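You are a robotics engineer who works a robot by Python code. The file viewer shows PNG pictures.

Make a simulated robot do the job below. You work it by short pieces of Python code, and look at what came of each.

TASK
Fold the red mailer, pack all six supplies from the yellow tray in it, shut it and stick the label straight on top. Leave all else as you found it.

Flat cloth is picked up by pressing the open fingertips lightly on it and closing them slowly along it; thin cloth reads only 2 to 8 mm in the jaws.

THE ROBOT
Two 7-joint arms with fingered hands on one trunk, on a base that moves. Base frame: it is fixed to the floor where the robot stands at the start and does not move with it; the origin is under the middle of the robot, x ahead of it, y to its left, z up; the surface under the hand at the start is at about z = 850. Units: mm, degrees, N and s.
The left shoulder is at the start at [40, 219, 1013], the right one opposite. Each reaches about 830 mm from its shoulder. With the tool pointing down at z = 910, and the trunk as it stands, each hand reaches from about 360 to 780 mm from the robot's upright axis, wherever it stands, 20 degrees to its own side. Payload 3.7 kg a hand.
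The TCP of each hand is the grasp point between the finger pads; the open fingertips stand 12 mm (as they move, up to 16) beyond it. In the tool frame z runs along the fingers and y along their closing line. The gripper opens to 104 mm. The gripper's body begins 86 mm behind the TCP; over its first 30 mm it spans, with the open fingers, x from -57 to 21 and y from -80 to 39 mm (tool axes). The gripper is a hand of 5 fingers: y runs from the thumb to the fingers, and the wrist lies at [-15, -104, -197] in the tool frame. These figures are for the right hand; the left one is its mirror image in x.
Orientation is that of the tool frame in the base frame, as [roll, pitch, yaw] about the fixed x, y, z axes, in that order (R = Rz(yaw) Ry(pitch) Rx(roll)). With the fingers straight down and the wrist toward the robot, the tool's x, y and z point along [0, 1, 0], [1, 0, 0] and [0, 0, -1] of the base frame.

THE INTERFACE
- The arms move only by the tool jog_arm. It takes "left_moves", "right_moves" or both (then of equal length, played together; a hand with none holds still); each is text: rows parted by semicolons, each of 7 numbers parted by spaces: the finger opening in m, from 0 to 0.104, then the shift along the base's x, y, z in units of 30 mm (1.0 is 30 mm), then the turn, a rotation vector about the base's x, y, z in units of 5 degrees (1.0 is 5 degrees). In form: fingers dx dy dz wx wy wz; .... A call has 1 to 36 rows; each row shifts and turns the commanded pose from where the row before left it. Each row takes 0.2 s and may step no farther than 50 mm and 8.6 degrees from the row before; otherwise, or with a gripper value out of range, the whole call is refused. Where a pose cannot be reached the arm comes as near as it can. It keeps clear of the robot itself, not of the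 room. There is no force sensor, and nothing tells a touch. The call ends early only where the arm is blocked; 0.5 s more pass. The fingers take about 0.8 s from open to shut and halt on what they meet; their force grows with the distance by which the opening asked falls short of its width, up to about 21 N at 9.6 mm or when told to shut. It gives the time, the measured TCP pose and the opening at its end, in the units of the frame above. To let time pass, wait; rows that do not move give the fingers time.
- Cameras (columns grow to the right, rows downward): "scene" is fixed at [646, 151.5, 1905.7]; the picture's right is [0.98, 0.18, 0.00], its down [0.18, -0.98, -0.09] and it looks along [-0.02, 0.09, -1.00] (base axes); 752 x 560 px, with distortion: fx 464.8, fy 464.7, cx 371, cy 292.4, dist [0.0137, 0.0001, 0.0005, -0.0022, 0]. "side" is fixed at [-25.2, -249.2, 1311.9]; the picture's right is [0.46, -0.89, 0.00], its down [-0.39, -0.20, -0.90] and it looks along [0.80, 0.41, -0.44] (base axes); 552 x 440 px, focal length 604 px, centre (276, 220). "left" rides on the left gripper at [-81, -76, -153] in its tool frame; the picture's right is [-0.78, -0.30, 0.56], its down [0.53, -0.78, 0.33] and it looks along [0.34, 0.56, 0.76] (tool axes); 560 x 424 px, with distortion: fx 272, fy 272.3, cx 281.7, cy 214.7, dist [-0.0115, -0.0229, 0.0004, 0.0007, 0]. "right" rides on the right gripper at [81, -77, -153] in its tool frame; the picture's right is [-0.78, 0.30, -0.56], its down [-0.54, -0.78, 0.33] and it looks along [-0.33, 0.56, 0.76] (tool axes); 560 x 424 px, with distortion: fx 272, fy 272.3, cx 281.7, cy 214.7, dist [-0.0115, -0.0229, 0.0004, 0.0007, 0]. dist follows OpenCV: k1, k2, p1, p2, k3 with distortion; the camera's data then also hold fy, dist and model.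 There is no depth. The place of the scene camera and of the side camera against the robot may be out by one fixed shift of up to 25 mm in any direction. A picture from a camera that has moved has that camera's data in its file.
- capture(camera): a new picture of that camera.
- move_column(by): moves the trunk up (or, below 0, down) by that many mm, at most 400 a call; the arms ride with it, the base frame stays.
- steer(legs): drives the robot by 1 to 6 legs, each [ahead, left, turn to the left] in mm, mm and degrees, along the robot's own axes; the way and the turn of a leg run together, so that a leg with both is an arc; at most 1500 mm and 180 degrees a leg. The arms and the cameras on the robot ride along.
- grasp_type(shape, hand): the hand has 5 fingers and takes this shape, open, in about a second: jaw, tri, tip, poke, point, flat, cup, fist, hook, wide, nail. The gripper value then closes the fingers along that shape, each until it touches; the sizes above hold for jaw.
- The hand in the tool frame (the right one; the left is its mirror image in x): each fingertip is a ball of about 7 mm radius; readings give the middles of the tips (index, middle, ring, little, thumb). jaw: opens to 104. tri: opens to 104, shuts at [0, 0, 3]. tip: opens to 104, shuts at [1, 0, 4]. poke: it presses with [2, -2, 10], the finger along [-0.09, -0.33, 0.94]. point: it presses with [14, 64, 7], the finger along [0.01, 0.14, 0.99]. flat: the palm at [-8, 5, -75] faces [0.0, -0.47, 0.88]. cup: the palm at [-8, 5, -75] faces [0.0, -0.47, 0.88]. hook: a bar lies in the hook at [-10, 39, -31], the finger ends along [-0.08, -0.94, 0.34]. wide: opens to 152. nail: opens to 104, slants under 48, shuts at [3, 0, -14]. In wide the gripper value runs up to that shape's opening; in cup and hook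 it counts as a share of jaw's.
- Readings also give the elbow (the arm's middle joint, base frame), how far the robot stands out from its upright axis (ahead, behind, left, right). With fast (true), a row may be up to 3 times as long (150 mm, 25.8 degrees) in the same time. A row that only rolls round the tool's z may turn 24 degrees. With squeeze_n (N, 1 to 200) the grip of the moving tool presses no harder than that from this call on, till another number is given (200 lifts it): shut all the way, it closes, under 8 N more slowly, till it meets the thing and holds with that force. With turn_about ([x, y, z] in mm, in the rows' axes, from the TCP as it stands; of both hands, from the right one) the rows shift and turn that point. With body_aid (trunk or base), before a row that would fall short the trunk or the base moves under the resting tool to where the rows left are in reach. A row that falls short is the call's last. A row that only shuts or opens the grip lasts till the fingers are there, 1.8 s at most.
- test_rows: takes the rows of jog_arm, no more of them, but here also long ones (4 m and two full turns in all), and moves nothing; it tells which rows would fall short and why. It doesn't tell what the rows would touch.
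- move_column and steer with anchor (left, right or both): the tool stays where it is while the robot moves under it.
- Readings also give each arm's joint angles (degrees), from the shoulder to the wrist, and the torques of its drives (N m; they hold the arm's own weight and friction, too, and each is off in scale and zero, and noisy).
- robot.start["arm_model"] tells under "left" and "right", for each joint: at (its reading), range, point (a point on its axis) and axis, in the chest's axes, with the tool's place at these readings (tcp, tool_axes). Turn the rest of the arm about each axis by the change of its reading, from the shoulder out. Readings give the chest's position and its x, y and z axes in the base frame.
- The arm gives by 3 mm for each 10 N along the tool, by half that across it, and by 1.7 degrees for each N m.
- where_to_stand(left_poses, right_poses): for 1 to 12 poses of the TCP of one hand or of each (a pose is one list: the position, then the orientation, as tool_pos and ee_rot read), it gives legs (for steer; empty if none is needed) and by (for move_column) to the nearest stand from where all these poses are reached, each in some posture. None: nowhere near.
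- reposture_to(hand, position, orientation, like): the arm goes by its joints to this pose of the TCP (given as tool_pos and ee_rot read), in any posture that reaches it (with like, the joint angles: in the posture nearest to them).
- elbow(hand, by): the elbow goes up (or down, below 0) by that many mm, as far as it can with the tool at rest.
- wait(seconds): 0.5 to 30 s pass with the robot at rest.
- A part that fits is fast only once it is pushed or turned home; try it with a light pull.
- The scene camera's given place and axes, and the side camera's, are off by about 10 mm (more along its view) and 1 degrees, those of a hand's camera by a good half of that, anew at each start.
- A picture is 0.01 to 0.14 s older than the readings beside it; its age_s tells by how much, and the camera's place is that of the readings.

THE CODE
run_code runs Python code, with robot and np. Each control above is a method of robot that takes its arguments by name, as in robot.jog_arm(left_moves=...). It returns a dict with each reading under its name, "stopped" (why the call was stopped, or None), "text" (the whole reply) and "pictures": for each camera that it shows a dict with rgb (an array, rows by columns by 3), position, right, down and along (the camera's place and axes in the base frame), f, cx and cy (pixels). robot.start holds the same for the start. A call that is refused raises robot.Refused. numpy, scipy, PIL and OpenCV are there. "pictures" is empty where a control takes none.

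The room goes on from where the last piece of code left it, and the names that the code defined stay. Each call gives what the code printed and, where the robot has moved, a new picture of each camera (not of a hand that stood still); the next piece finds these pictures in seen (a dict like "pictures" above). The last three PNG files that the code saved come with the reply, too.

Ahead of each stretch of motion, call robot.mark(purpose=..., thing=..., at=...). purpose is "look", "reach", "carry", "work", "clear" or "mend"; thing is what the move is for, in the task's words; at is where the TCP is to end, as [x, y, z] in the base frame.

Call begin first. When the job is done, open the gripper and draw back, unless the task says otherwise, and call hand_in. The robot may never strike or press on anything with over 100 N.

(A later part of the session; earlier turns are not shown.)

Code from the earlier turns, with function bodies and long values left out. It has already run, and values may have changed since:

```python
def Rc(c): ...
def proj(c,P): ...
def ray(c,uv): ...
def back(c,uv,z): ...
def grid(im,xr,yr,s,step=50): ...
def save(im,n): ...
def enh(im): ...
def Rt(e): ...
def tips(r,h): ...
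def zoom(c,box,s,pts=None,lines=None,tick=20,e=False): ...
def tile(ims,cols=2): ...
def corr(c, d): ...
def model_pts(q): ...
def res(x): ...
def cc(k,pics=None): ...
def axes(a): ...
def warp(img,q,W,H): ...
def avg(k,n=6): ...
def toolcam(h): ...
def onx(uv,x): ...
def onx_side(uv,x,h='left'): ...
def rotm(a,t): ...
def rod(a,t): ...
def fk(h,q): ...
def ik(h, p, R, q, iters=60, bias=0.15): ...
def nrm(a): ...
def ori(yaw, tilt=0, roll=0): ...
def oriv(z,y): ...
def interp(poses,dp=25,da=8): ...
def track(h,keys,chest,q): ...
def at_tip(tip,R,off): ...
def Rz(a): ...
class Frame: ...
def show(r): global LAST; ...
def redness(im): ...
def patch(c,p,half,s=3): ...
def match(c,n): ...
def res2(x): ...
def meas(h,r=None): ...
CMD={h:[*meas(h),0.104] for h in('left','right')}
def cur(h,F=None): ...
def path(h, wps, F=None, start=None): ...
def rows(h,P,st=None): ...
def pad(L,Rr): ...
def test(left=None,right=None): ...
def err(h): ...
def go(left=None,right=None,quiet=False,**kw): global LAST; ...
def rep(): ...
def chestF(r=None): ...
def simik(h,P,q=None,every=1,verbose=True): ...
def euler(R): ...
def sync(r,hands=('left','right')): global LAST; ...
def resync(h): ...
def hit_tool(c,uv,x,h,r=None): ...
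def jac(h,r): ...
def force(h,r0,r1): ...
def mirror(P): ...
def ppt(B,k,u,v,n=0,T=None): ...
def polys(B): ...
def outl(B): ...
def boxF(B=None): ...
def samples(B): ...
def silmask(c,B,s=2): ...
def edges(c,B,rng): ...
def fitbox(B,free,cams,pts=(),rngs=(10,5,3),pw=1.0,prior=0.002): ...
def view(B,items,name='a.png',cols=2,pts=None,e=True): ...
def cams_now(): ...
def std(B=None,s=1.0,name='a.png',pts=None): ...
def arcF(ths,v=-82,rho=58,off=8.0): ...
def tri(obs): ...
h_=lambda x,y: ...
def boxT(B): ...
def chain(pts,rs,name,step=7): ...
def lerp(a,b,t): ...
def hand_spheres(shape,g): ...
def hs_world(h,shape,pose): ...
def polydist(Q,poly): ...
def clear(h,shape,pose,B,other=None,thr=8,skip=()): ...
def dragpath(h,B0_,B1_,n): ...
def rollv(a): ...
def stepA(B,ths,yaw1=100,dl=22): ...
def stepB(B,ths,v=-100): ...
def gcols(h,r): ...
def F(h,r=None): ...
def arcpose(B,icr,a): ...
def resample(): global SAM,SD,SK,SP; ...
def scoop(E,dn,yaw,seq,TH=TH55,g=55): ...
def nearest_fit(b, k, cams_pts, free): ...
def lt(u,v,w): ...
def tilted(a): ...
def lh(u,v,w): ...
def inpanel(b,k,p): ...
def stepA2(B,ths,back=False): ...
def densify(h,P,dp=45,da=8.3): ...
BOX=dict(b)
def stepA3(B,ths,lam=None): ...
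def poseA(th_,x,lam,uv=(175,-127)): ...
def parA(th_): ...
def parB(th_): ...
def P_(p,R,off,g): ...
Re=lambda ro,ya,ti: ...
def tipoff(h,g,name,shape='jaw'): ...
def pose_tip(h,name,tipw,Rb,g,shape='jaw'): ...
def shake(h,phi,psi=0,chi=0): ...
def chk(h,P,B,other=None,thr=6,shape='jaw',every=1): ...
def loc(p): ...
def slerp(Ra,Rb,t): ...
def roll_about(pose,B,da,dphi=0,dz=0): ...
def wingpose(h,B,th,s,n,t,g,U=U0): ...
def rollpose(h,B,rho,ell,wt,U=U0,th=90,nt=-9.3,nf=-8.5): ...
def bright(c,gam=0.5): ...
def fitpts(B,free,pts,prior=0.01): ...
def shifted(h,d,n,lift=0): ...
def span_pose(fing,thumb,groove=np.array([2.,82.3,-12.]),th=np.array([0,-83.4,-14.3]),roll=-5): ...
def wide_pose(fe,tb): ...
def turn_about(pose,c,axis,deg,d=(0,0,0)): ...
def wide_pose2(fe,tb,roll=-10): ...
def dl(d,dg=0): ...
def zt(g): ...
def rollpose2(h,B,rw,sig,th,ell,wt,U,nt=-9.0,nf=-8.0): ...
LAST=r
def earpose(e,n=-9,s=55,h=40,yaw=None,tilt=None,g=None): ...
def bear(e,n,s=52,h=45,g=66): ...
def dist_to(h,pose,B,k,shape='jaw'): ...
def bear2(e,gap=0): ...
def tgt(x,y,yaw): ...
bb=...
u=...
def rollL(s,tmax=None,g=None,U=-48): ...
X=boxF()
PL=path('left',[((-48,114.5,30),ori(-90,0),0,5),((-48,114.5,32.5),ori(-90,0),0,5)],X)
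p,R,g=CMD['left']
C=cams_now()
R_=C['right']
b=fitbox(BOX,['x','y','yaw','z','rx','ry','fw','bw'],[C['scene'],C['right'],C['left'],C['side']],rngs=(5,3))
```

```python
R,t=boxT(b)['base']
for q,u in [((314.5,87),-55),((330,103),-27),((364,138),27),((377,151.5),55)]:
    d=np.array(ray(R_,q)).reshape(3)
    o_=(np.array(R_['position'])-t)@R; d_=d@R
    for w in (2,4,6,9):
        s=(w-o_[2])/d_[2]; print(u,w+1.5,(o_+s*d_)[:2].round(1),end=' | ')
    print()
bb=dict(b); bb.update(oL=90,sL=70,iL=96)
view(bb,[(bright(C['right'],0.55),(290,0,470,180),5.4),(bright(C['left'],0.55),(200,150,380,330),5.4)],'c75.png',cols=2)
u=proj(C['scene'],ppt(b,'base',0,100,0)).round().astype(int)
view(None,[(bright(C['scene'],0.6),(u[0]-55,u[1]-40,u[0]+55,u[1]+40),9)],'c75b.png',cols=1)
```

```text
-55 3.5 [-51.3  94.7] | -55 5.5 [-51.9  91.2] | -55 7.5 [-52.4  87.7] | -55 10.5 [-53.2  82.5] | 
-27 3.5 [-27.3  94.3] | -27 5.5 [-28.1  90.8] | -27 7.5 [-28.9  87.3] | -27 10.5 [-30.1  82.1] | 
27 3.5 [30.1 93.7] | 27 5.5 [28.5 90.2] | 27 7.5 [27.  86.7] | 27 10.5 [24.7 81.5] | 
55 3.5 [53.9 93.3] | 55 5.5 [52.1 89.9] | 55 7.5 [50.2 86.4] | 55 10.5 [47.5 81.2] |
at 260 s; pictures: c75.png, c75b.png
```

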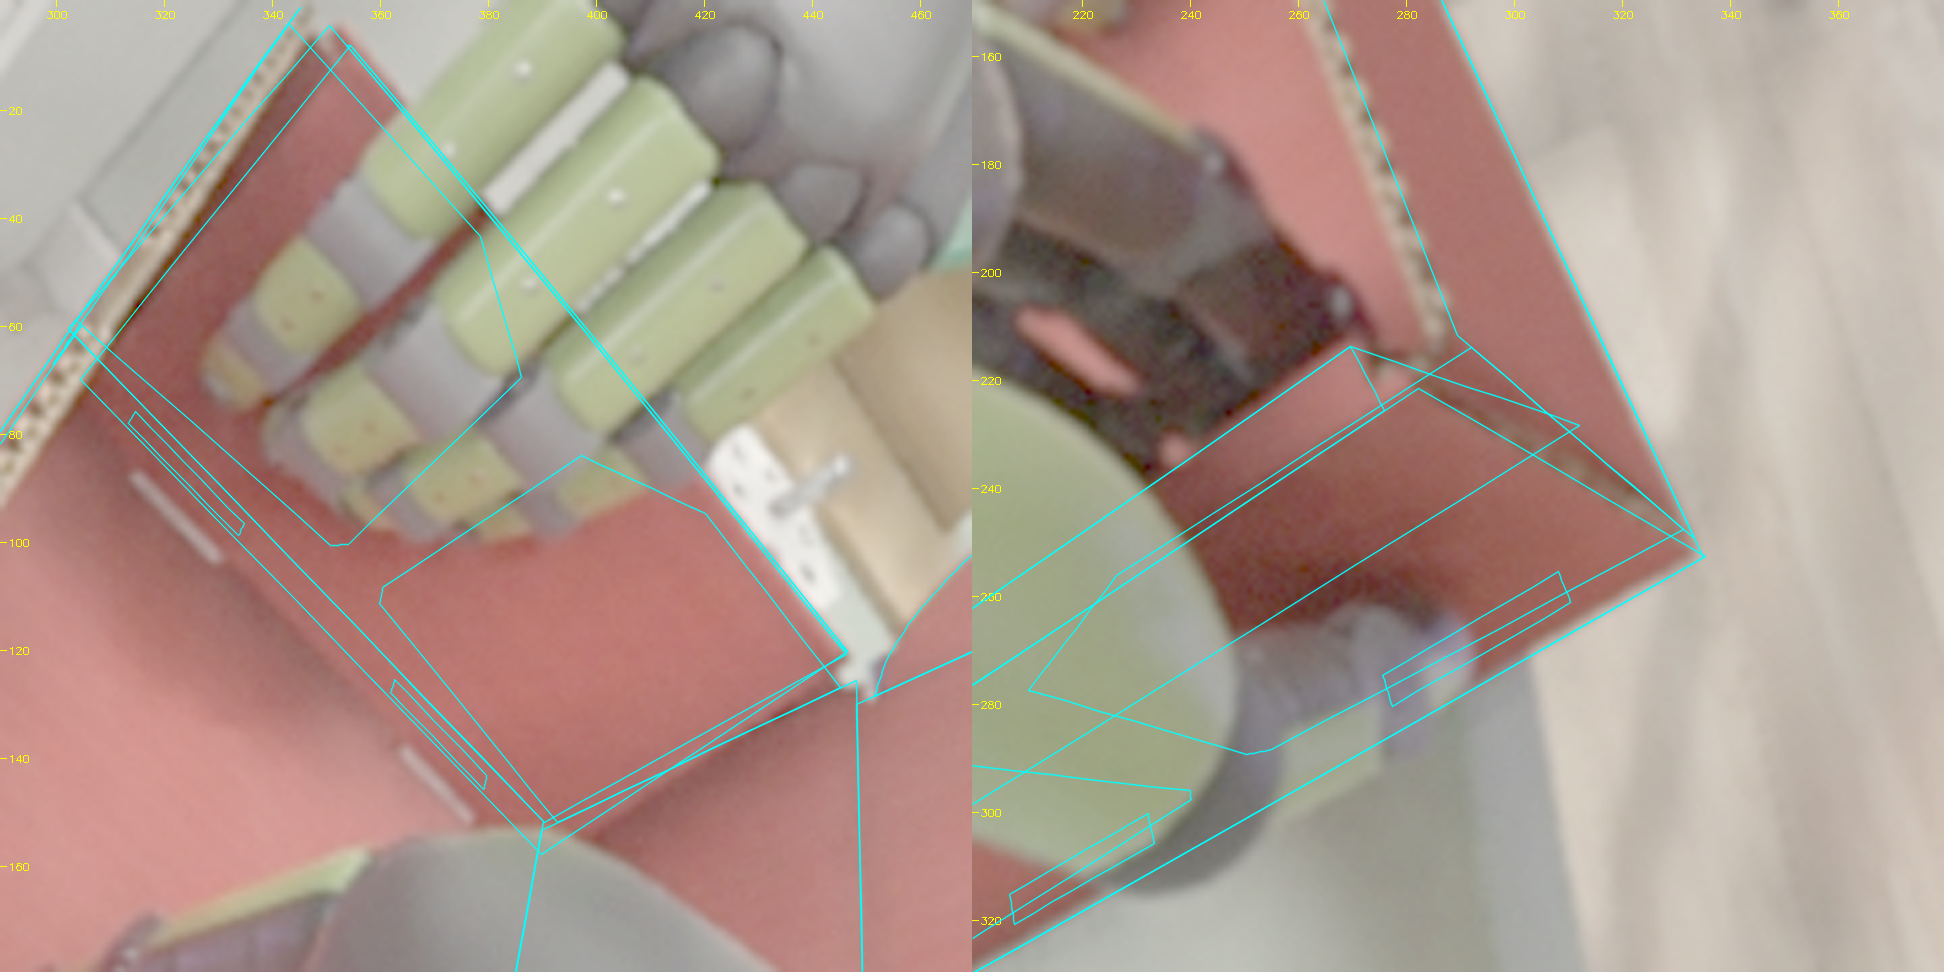

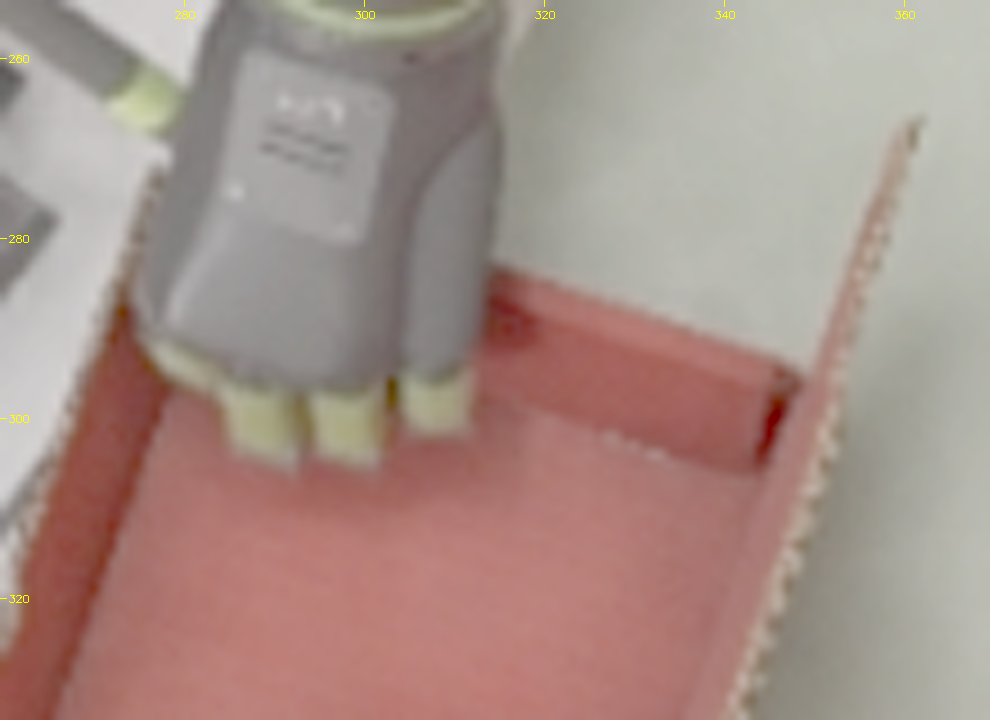

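```python
BOX.update(x=-84.2,y=63.3,yaw=17.4); X=boxF()
O=ori(-90,0)
PL=path('left',[((-48,109.5,33),O,31,20),((-48,106,30),O,35,20),((-48,105.5,25.5),O,35,20),((-48,105.5,21.5),O,35,20),((-48,106,21.5),O,33,20)],X)
P2=path('left',[((-48,109,22.5),O,24,20),((-48,112,23.5),O,14,20),((-48,114,24),O,0,20)],X,start=loc(PL[-1]))
t=test(left=PL+P2)
if 'every row' in t:
    robot.mark(purpose='mend',thing='left inner wall of the red mailer (pinch it lower)',at=[float(v) for v in P2[-1][0]])
    r=go(left=PL+P2+[P2[-1]]*3)
    print(F('right'),F('left'))
    print(X.l(tips(LAST,'left')).round(1))
    C=cams_now()
    view(None,[(bright(C['right'],0.55),(290,0,470,180),5.4),(bright(C['left'],0.55),(200,150,380,330),5.4)],'c76.png',cols=2)
```

```text
8 rows: every row is in reach
left fingertips at the last pose, as now bent (base frame): [[457.0, 216.0, 870.0], [474.0, 212.0, 872.0], [490.0, 211.0, 875.0], [504.0, 207.0, 886.0], [468.0, 245.0, 873.0]]
t 265.5
left tcp [-165.1  160.5   20.3] err [-1.   2.8 -3.7] [0.3 0.1 0.1] g 14.8 q [  55.   71.  -88.  134. -114.   40.  170.]
right tcp [-71.6 -48.4  15.6] err [0.2 2.5 9.6] [1.6 0.  0. ] g 96.9 q [  84.   35. -110.  100.  114.  -44.  -62.]
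[  3.3   9.1 -21.9] [ 3.4 -8.7  4.4]
[[-53.3 106.7  18.2]
 [-36.7 106.2  19.9]
 [-20.6 104.1  20.9]
 [ -4.6 102.8  32.6]
 [-48.5 125.   19.1]]
at 266 s; pictures: scene, left, side, c76.png
```

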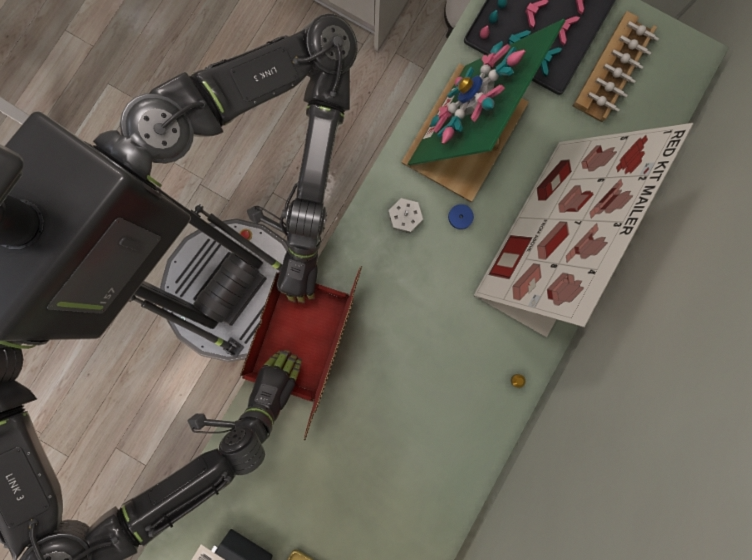

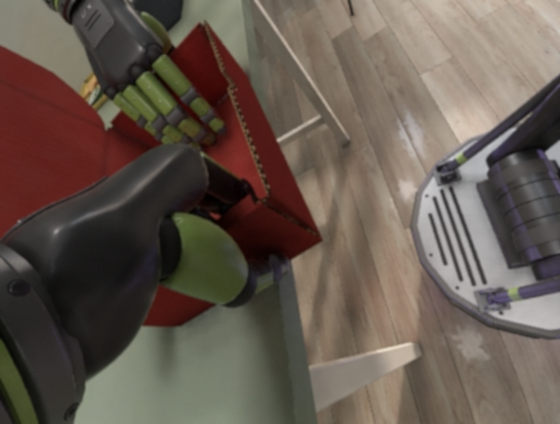

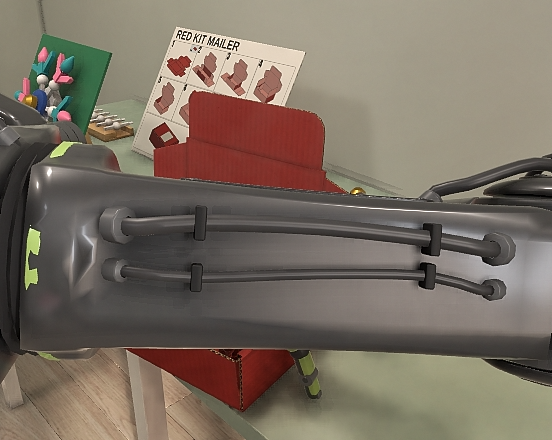

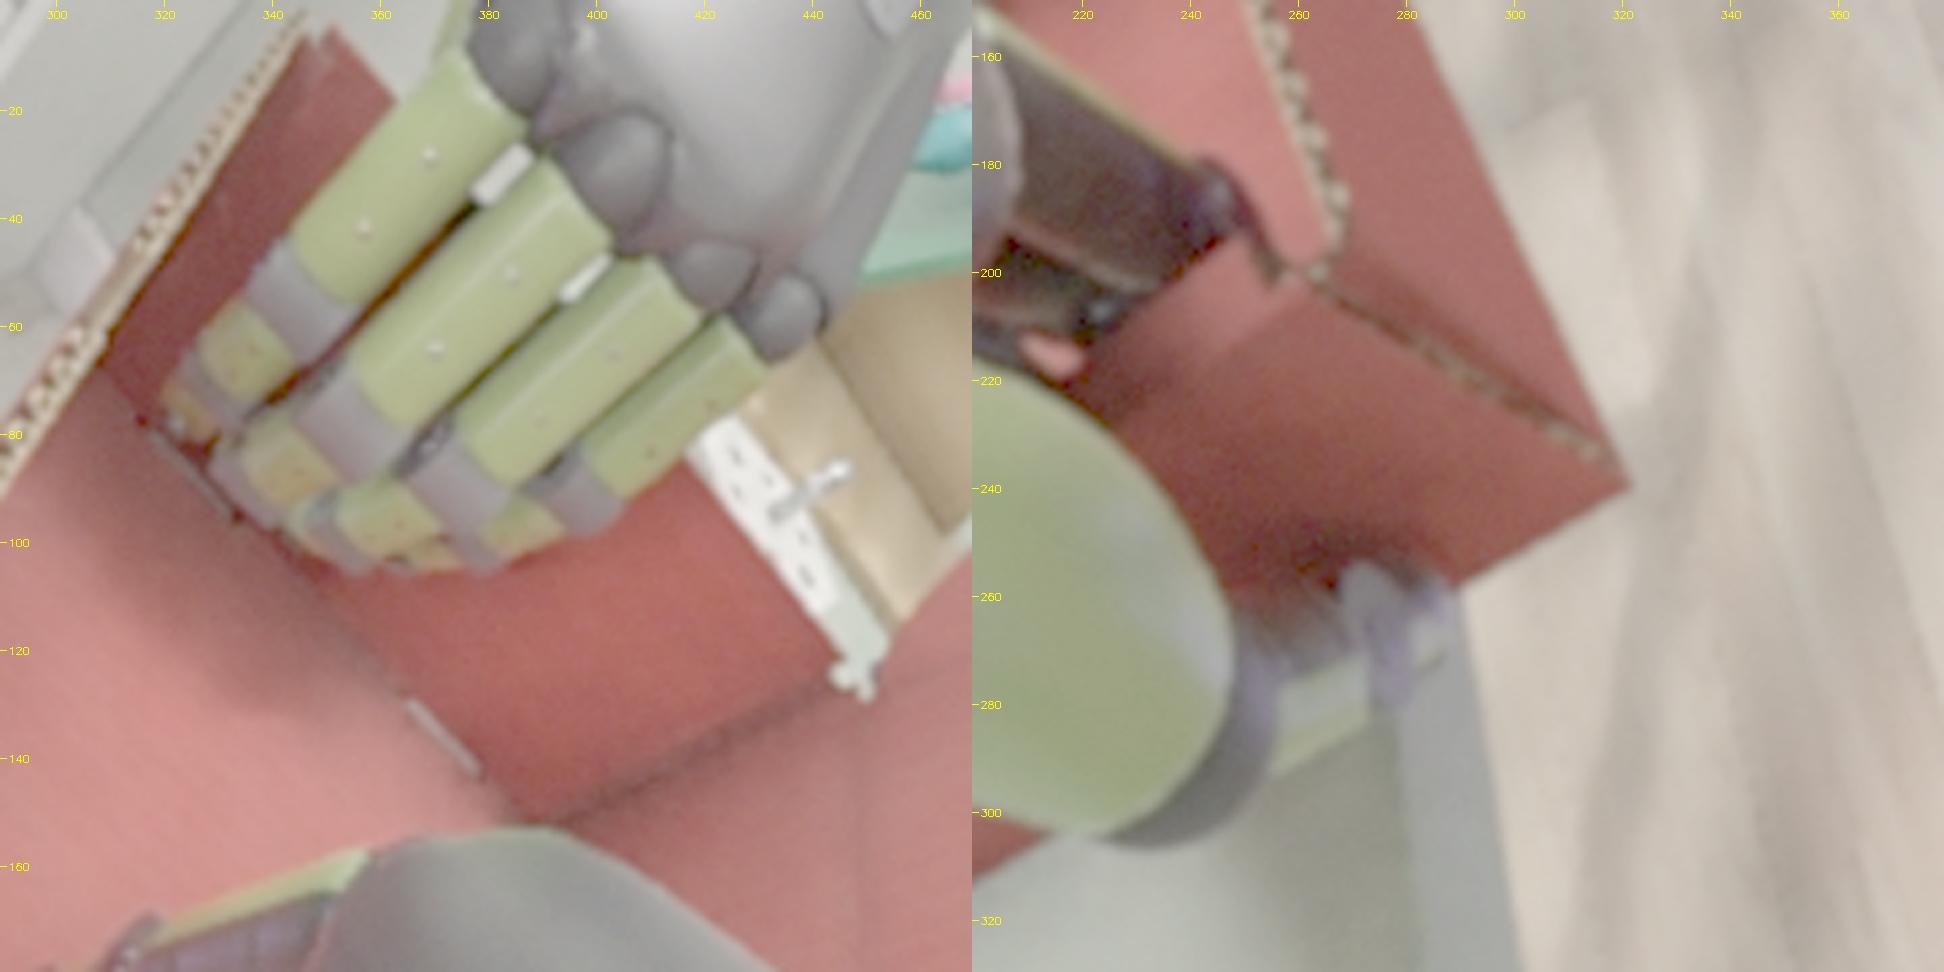

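```python
b=fitbox(BOX,['x','y','yaw','fw','bw','oL'],[C['scene'],C['right'],C['left'],C['side']],rngs=(5,3))
BOX.update(b); BOX.update(oL=90,sL=65,iL=115); X=boxF()
print(X.l(tips(LAST,'left')).round(1))
RPp=ori(35,-4,4)
def pressR(p): return pose_tip('right','ixtip',X.w(p),RPp,104)
pre=loc(pressR((42,108,96))); print(pre[0])
pr,Rr,_=cur('right',X)
PR=path('right',[(pr+[0,0,22],Rr,104,22),(pr+[0,6,88],Rr,104,34),((-14,-20,112),slerp(Rr,RPp,0.6),104,40),(pre[0],RPp,104,36)],X)
pl=cur('left',X)
PL=path('left',[(pl[0]+[0,0,-3],pl[1],0,3)],X)
chk('right',PR,BOX,other=('left','jaw',(*meas('left'),0.011)),thr=15)
chk('right',[pressR((42,109.5,77.5))],BOX,other=('left','jaw',(*meas('left'),0.011)),thr=25)
test(left=PL,right=PR); o=simik('right',PR,every=3)
```

```text
{'x': (-85.4, 0.2), 'y': (63.3, 0.3), 'yaw': (17.7, 0.1), 'fw': (85.7, 0.4), 'bw': (85.7, 0.2), 'oL': (91.6, 0.5)} n [76, 93, 104, 91] med 0.73
[[-51.5 106.6  18.2]
 [-34.9 106.1  19.9]
 [-18.9 103.8  20.9]
 [ -2.9 102.5  32.6]
 [-46.7 124.9  19.1]]
[ -2.27  69.04 103.27]
  right 0 [ -22. -113.   28.] {'base': (12, 'midtip')}
  right 9 [ -6.  39. 106.] {'lid': (12, 'littip'), 'other': (12, 'ix2')}
  right 10 [ -2.  69. 103.] {'lid': (7, 'littip'), 'sL': (13, 'ixtip'), 'iL': (14, 'ixtip'), 'other': (12, 'ix1')}
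  right 0 [-2. 71. 85.] {'bw': (13, 'ringtip'), 'lid': (5, 'littip'), 'eBL': (2, 'ixtip'), 'dL': (21, 'mid2'), 'oL': (2, 'ixtip'), 'sL': (-4, 'ixtip'), 'iL': (-5, 'ixtip'), 'other': (8, 'ix1')}
11 rows: every row is in reach
left fingertips at the last pose, as now bent (base frame): [[458.0, 222.0, 868.0], [474.0, 219.0, 869.0], [491.0, 217.0, 871.0], [506.0, 212.0, 883.0], [467.0, 240.0, 869.0]]
right fingertips at the last pose, as now bent (base frame): [[551.0, 216.0, 947.0], [559.0, 200.0, 945.0], [567.0, 185.0, 947.0], [572.0, 171.0, 966.0], [450.0, 156.0, 956.0]]
0 [-72. -51.  28.] [ 72.  37. -92. 101. 102. -57. -55.] 0.0 0.0 [-159. -392.  285.] [ -24. -137.  229.]
3 [-77. -28.  98.] [ 70.  36. -78. 108.  95. -66. -37.] 0.0 0.0 [-158. -387.  279.] [ -39. -119.  298.]
6 [-89.  23. 108.] [ 71.  30. -79. 114.  78. -63.  -1.] 0.0 0.0 [-142. -360.  278.] [-79. -75. 309.]
9 [-103.   99.  106.] [ 72.  16. -83. 113.  57. -69.  38.] 0.0 0.0 [-116. -286.  273.] [-125.    5.  308.]
10 [-109.  128.  103.] [ 73.  10. -86. 111.  53. -72.  51.] 0.0 0.0 [-109. -252.  277.] [-140.   39.  306.]
at 268 s; pictures: scene, side
```

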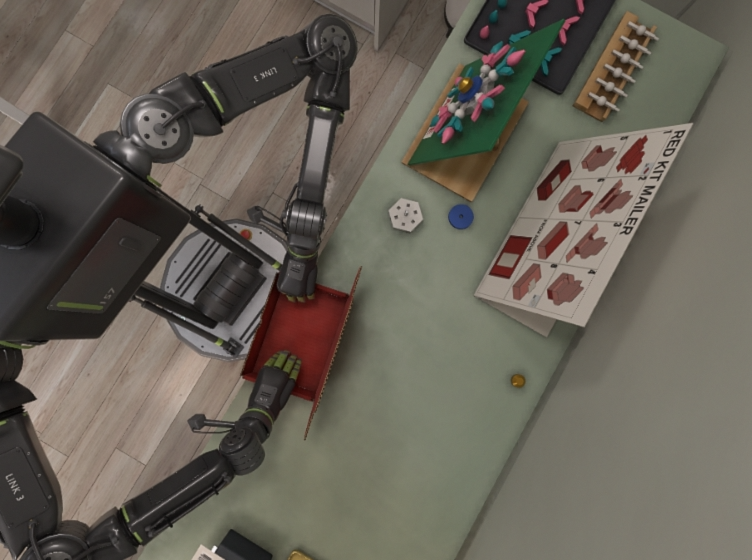

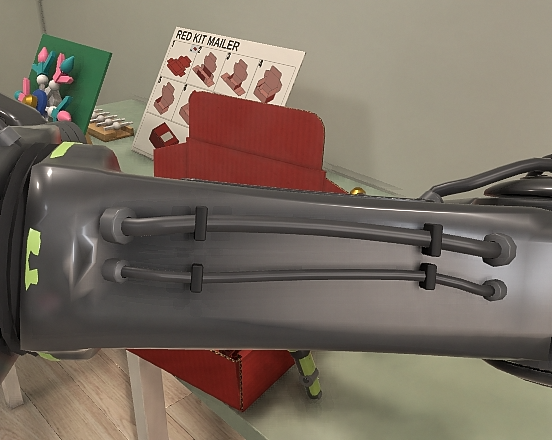

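```python
pre=loc(pressR((40,108,92)))
PR=path('right',[(pr+[0,0,22],Rr,104,22),(pr+[0,6,88],Rr,104,34),((-14,-20,112),slerp(Rr,RPp,0.6),104,40),(pre[0]+[0,-8,6],RPp,104,40),(pre[0],RPp,104,36)],X)
robot.mark(purpose='reach',thing='top of the left side wall of the red mailer',at=[float(v) for v in PR[-1][0]])
r=go(left=PL,right=PR)
print(F('right'),F('left'))
C=cams_now()
b=fitbox(BOX,['x','y','yaw','z','rx','ry','fw','bw','oL'],[C['scene'],C['right'],C['left'],C['side']],rngs=(8,5,3))
Xb=boxF(b)
print(Xb.l(tips(LAST,'left')).round(1)); print(Xb.l(tips(LAST,'right')).round(1))
std(b,1.0,'c77.png')
```

```text
t 270.7
left tcp [-162.   156.2   19.8] err [ 2.1 -1.5 -1.2] [-0.1 -0.1 -0.3] g 10.0 q [  55.   70.  -88.  133. -114.   40.  170.]
right tcp [-111.4  129.4   99.7] err [-0.9  1.6  0.4] [-0.1  0.2  0.1] g 96.9 q [ 103.    4. -114.  112.   60.  -44.   73.]
[  4.8   8.9 -10.1] [ 1.6 -1.8 -1. ]
{'x': (-72.2, 0.2), 'y': (66.7, 0.2), 'yaw': (23.5, 0.1), 'z': (-1.7, 0.2), 'rx': (0.2, 0.1), 'ry': (-0.5, 0.1), 'fw': (84.7, 0.4), 'bw': (85.2, 0.2), 'oL': (89.2, 0.3)} n [51, 42, 118, 127] med 0.43
[[-53.6 106.3  16.7]
 [-36.4 106.4  18.1]
 [-20.  106.3  20.7]
 [ -5.6 102.1  32.1]
 [-45.9 125.3  18.4]]
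[[ 36.5 107.2  92.6]
 [ 45.7  92.5  91.6]
 [ 53.5  78.   92.1]
 [ 60.6  63.4 111.2]
 [-63.   44.  102. ]]
at 271 s; pictures: scene, right, left, side, c77.png
```

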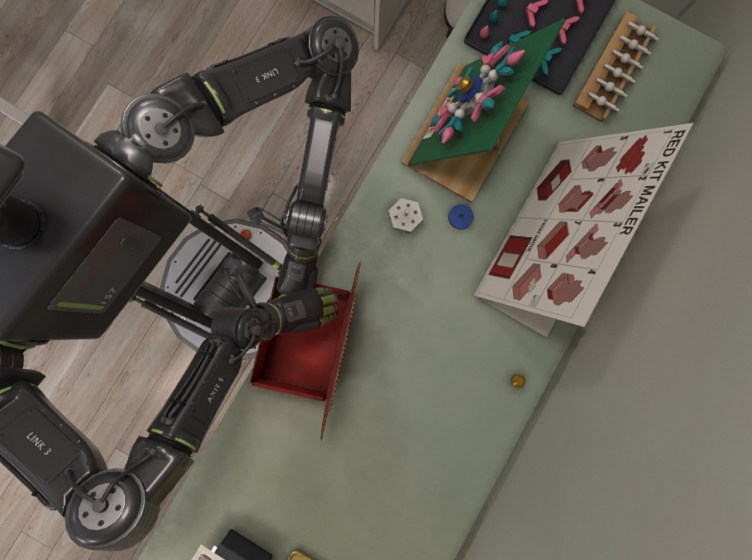

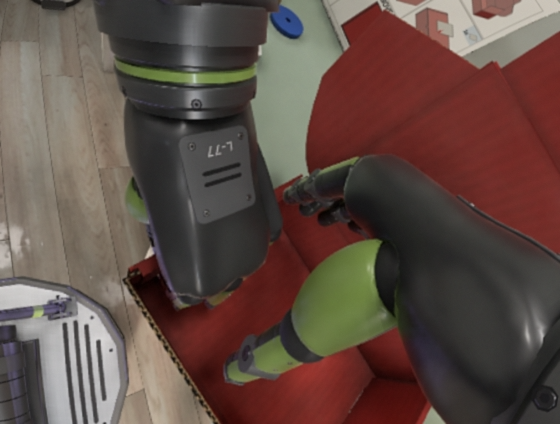

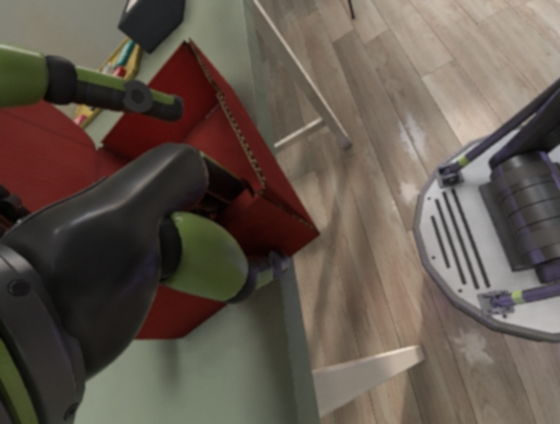

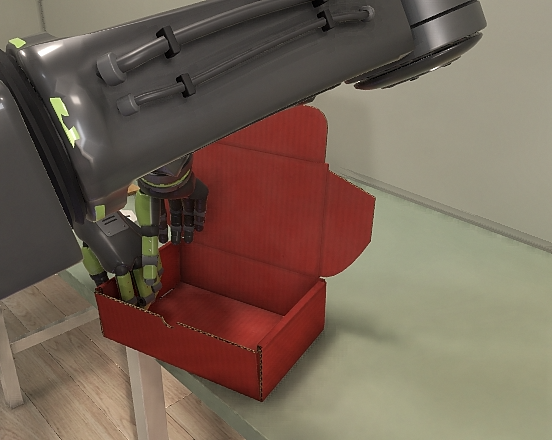

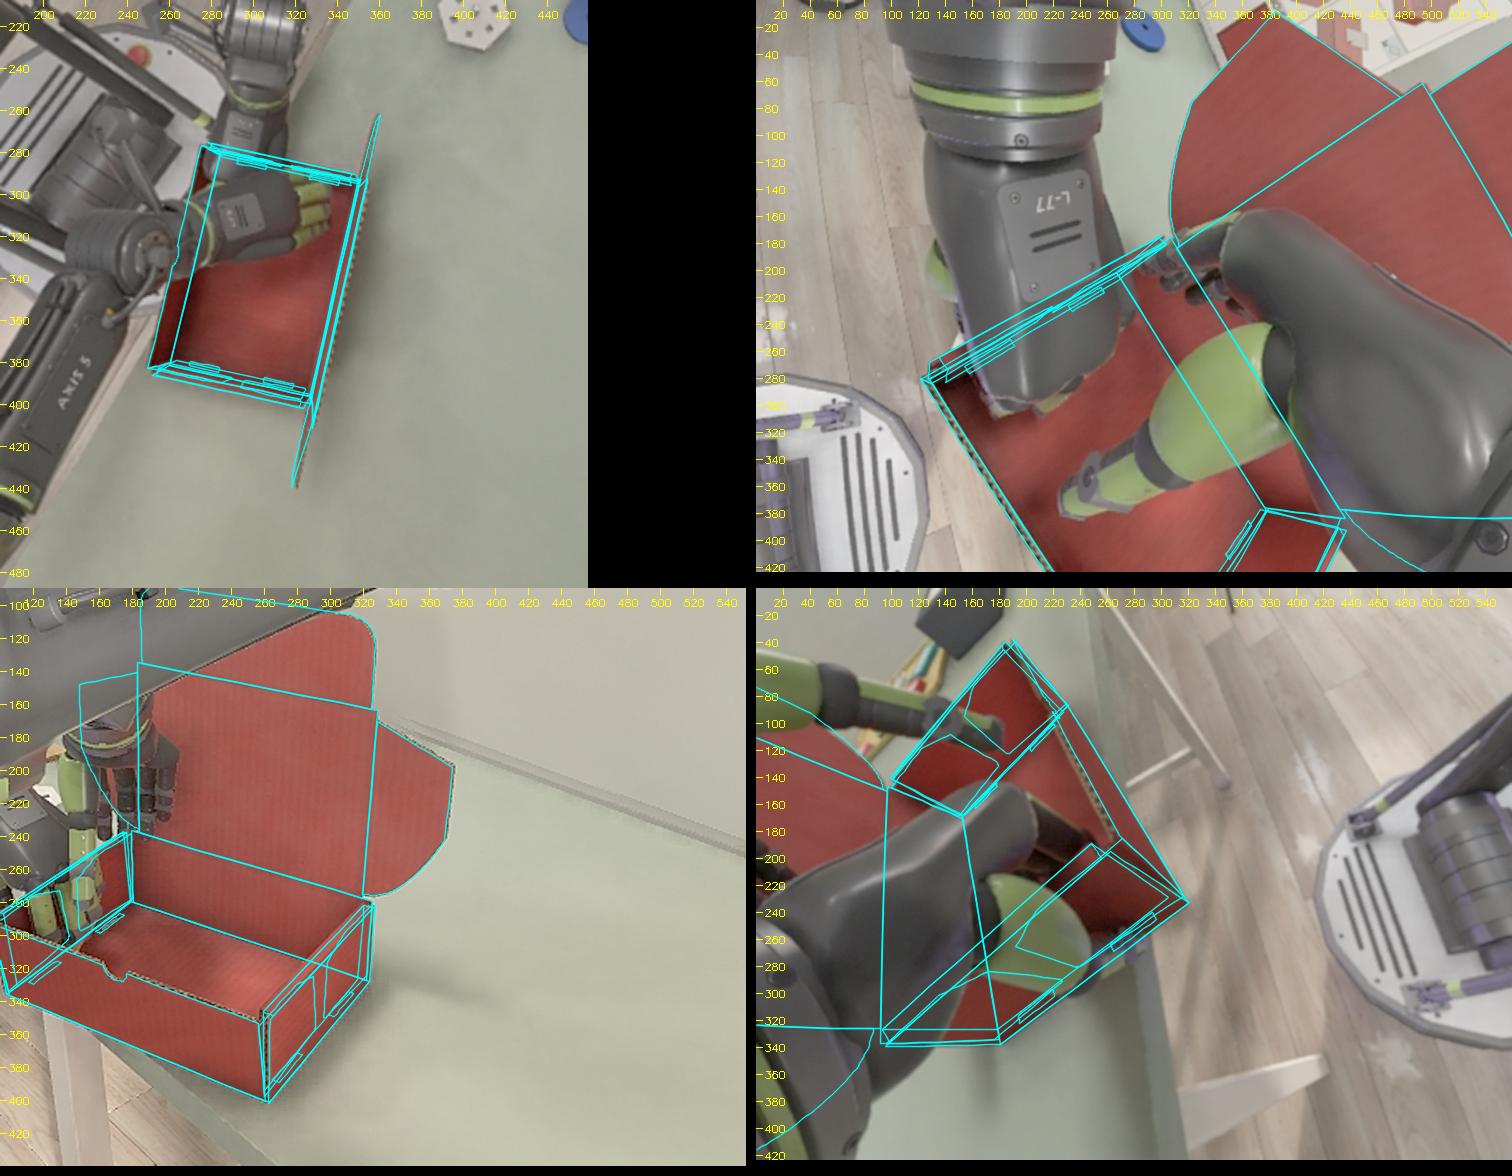

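```python
BOX.update(b); BOX.update(z=0,rx=0,ry=0,oL=90); X=boxF(); sync(LAST,('right',))
p,R,g=CMD['right']; ix=X.l(p+R@tipoff('right',104,'ixtip')); ixm=X.l(tips(LAST,'right')[0]); print(ix,ixm)
def at(q): return (p+X.R@(np.array(q,float)-ixm),R,0.104)
PR=[at(q) for q in [(38,108.5,86),(38,108.5,81),(36.5,108.2,75),(34.8,107.9,69),(33,107.5,63),(31.5,107.2,58),(30,107,54)]]
pl=CMD['left']; PL=[(pl[0]+[0,0,-z],pl[1],0.0) for z in (0,0,0.5,1.5,2.5,3.5,4)]
robot.mark(purpose='work',thing='top of the left side wall of the red mailer (press its tabs into the slots)',at=[float(v) for v in PR[-1][0]])
r=go(left=PL+[PL[-1]],right=PR+[PR[-1]])
print(F('right'),F('left'))
print(X.l(tips(LAST,'left')).round(1)); print(X.l(tips(LAST,'right')).round(1))
C=cams_now()
view(None,[(bright(C['right'],0.55),(110,160,350,340),4),(bright(C['left'],0.55),(200,150,380,330),4),(bright(C['side'],0.6),(80,220,240,380),4.5)],'c78.png',cols=2)
```

```text
[ 37.1  107.5   92.24] [ 36.48 107.23  92.59]
t 273.1
left tcp [-163.1  157.2   20.1] err [ 1.  -0.5  3.1] [-0.1 -0.3 -0.1] g 9.6 q [  55.   70.  -88.  133. -114.   40.  170.]
right tcp [-116.4  130.2   77.4] err [ 0.8  3.6 16.3] [ 3.7 -2.   0.6] g 98.7 q [  97.    6. -115.  113.   48.  -45.   78.]
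[  4.6   5.5 -28.7] [ 0.6 -5.9 -7. ]
[[-55.3 109.1  16.8]
 [-37.3 108.6  18.8]
 [-21.6 107.3  22.9]
 [ -6.1 103.6  32.6]
 [-45.4 127.   18.4]]
[[ 37.7 113.7  78.2]
 [ 41.5  96.1  73.5]
 [ 49.5  81.6  73.8]
 [ 55.6  66.2  92.6]
 [-67.   46.2  75.3]]
at 273 s; pictures: scene, right, side, c78.png
```

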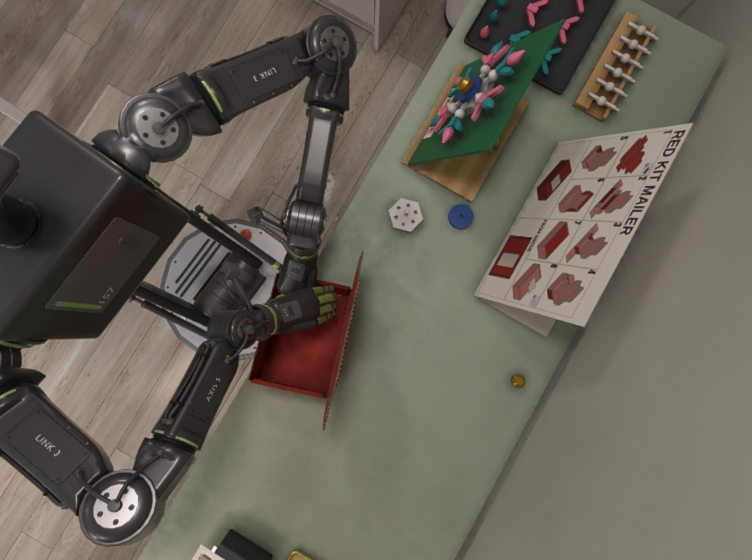

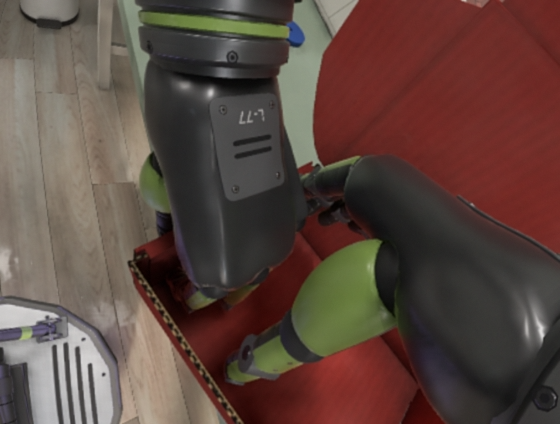

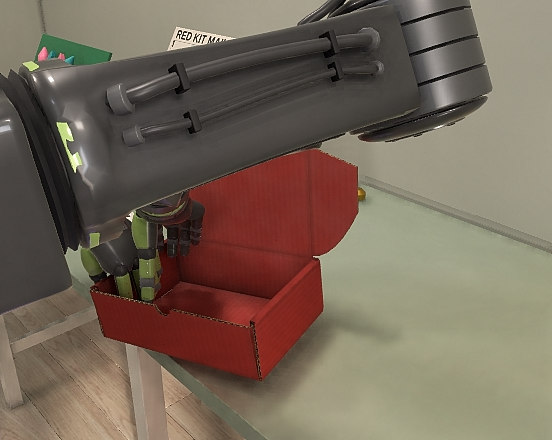

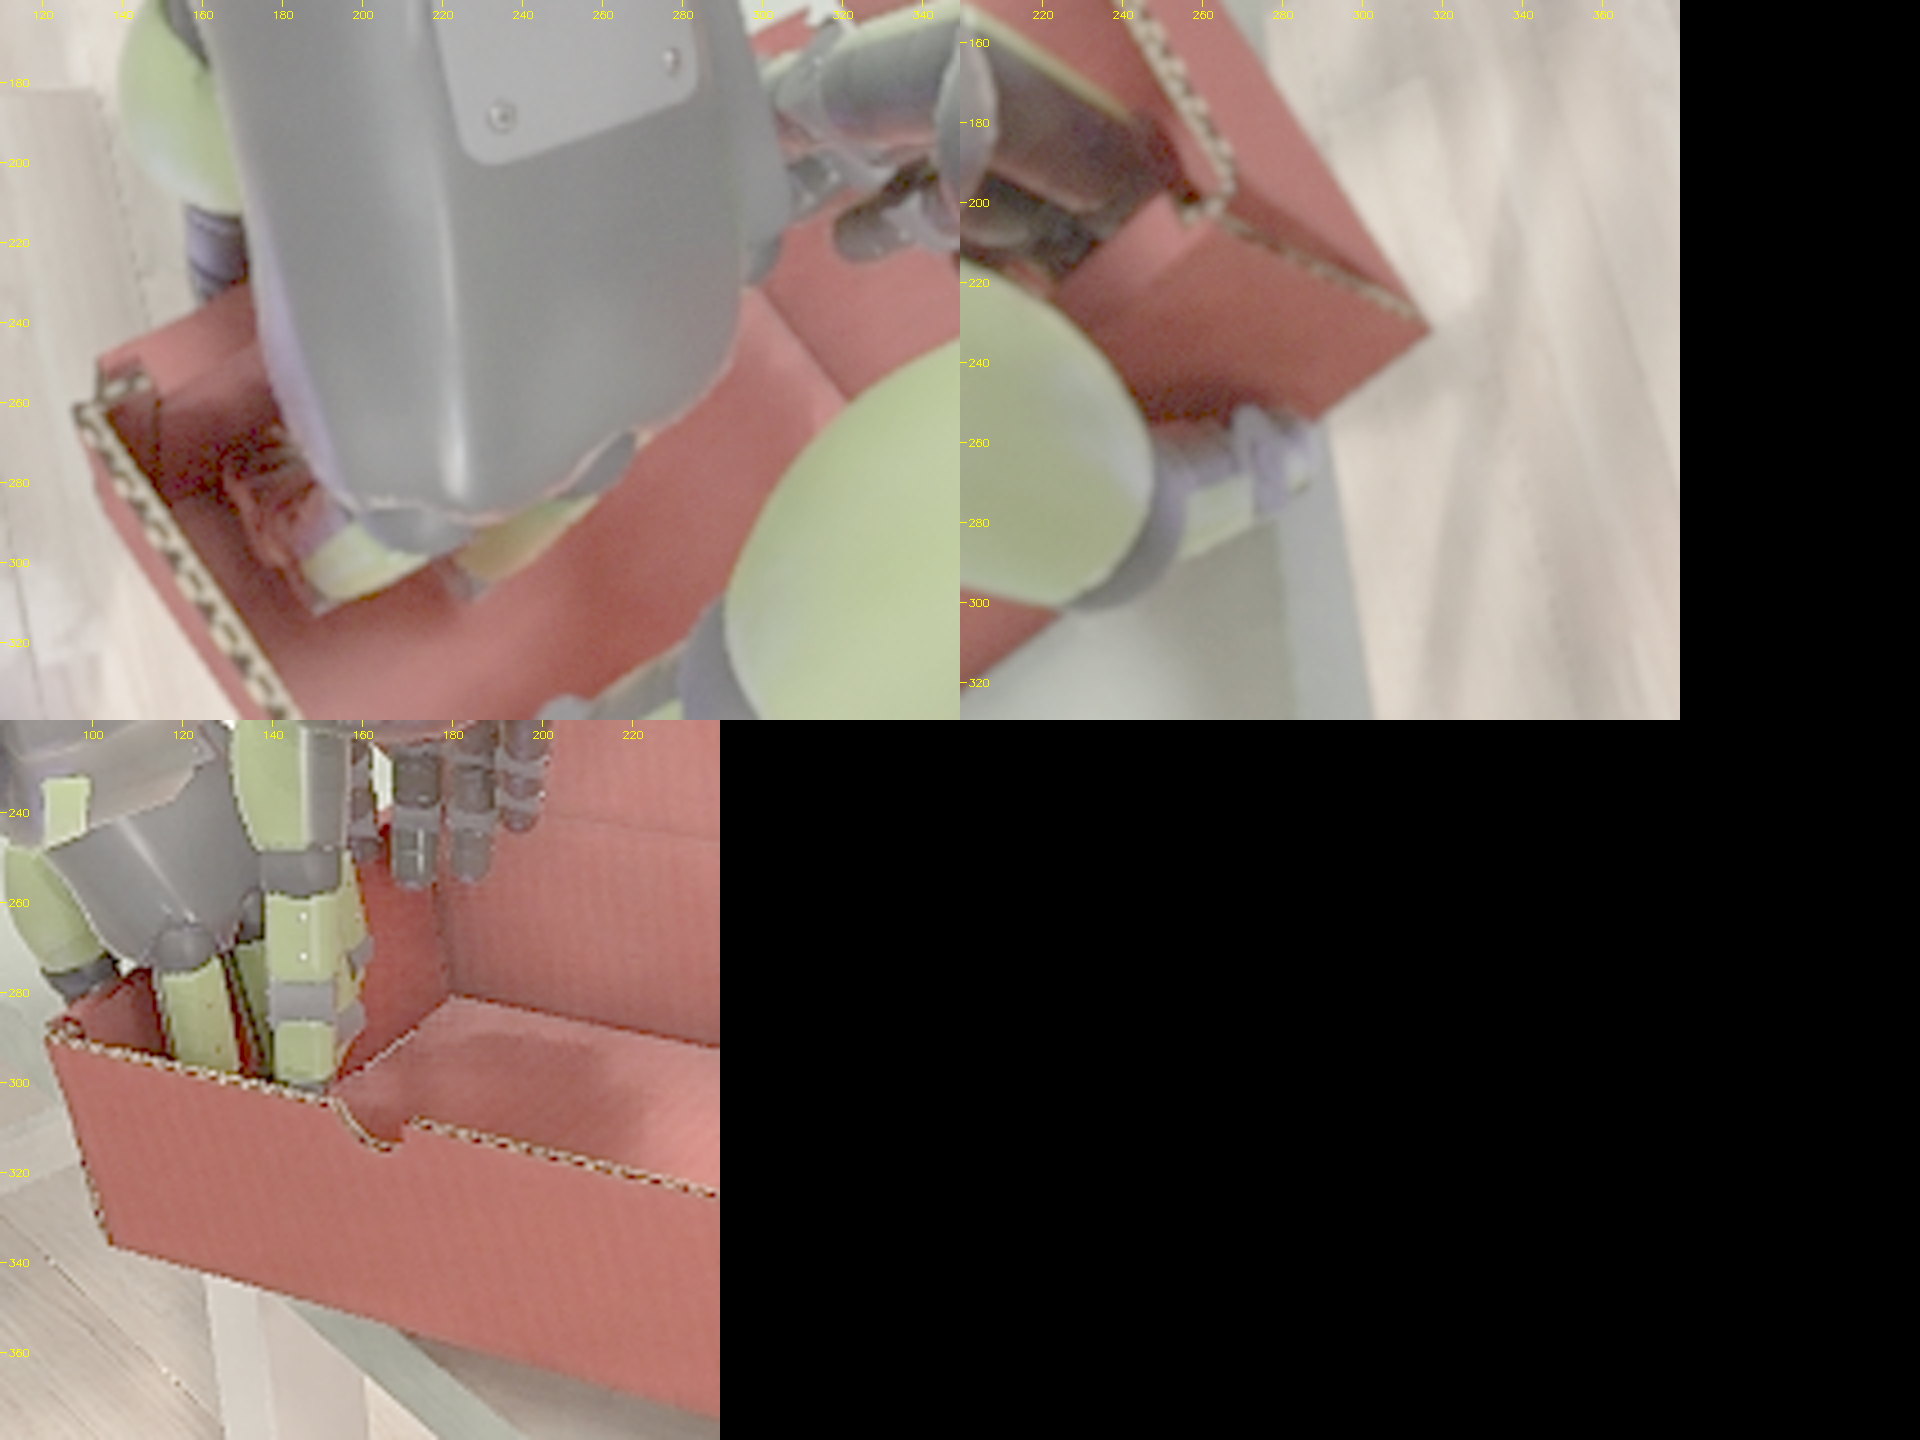

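```python
b=dict(BOX); b.update(rx=-5,z=9,sL=85,iL=95)
b=fitbox(b,['x','y','yaw','z','rx','ry'],[C['scene'],C['right'],C['left'],C['side']],rngs=(14,8,5,3))
b=fitbox(b,['x','y','yaw','z','rx','ry','fw','bw','lid','oL'],[C['scene'],C['right'],C['left'],C['side']],rngs=(4,3))
R,t=boxT(b)['base']
print((((tips(LAST,'right')-t)@R)+[0,0,1.5]).round(1)); print((((tips(LAST,'left')-t)@R)+[0,0,1.5]).round(1))
std(b,1.0,'c79.png')
view(None,[(bright(C['side'],0.7),(140,270,200,315),16),(bright(C['right'],0.55),(120,235,190,295),13)],'c79b.png',cols=2)
```

```text
{'x': (-72.0, 0.2), 'y': (67.5, 0.3), 'yaw': (23.8, 0.1), 'z': (12.7, 0.3), 'rx': (-6.8, 0.1), 'ry': (-0.3, 0.2)} n [73, 71, 82, 107] med 0.47
{'x': (-71.7, 0.2), 'y': (66.8, 0.3), 'yaw': (23.8, 0.1), 'z': (12.9, 0.3), 'rx': (-6.8, 0.2), 'ry': (-0.9, 0.3), 'fw': (85.7, 0.3), 'bw': (85.8, 0.6), 'lid': (-1.8, 1.1), 'oL': (87.9, 0.3)} n [71, 74, 83, 105] med 0.37
[[ 38.8 105.4  77.6]
 [ 42.4  88.4  70.8]
 [ 50.3  74.   69.3]
 [ 56.6  56.5  86. ]
 [-66.4  39.   68.5]]
[[-55.3 108.3  17.6]
 [-37.2 107.5  19.2]
 [-21.5 105.7  22.9]
 [ -5.8 100.8  31.8]
 [-45.3 125.8  21.1]]
at 273 s; pictures: c79.png, c79b.png
```

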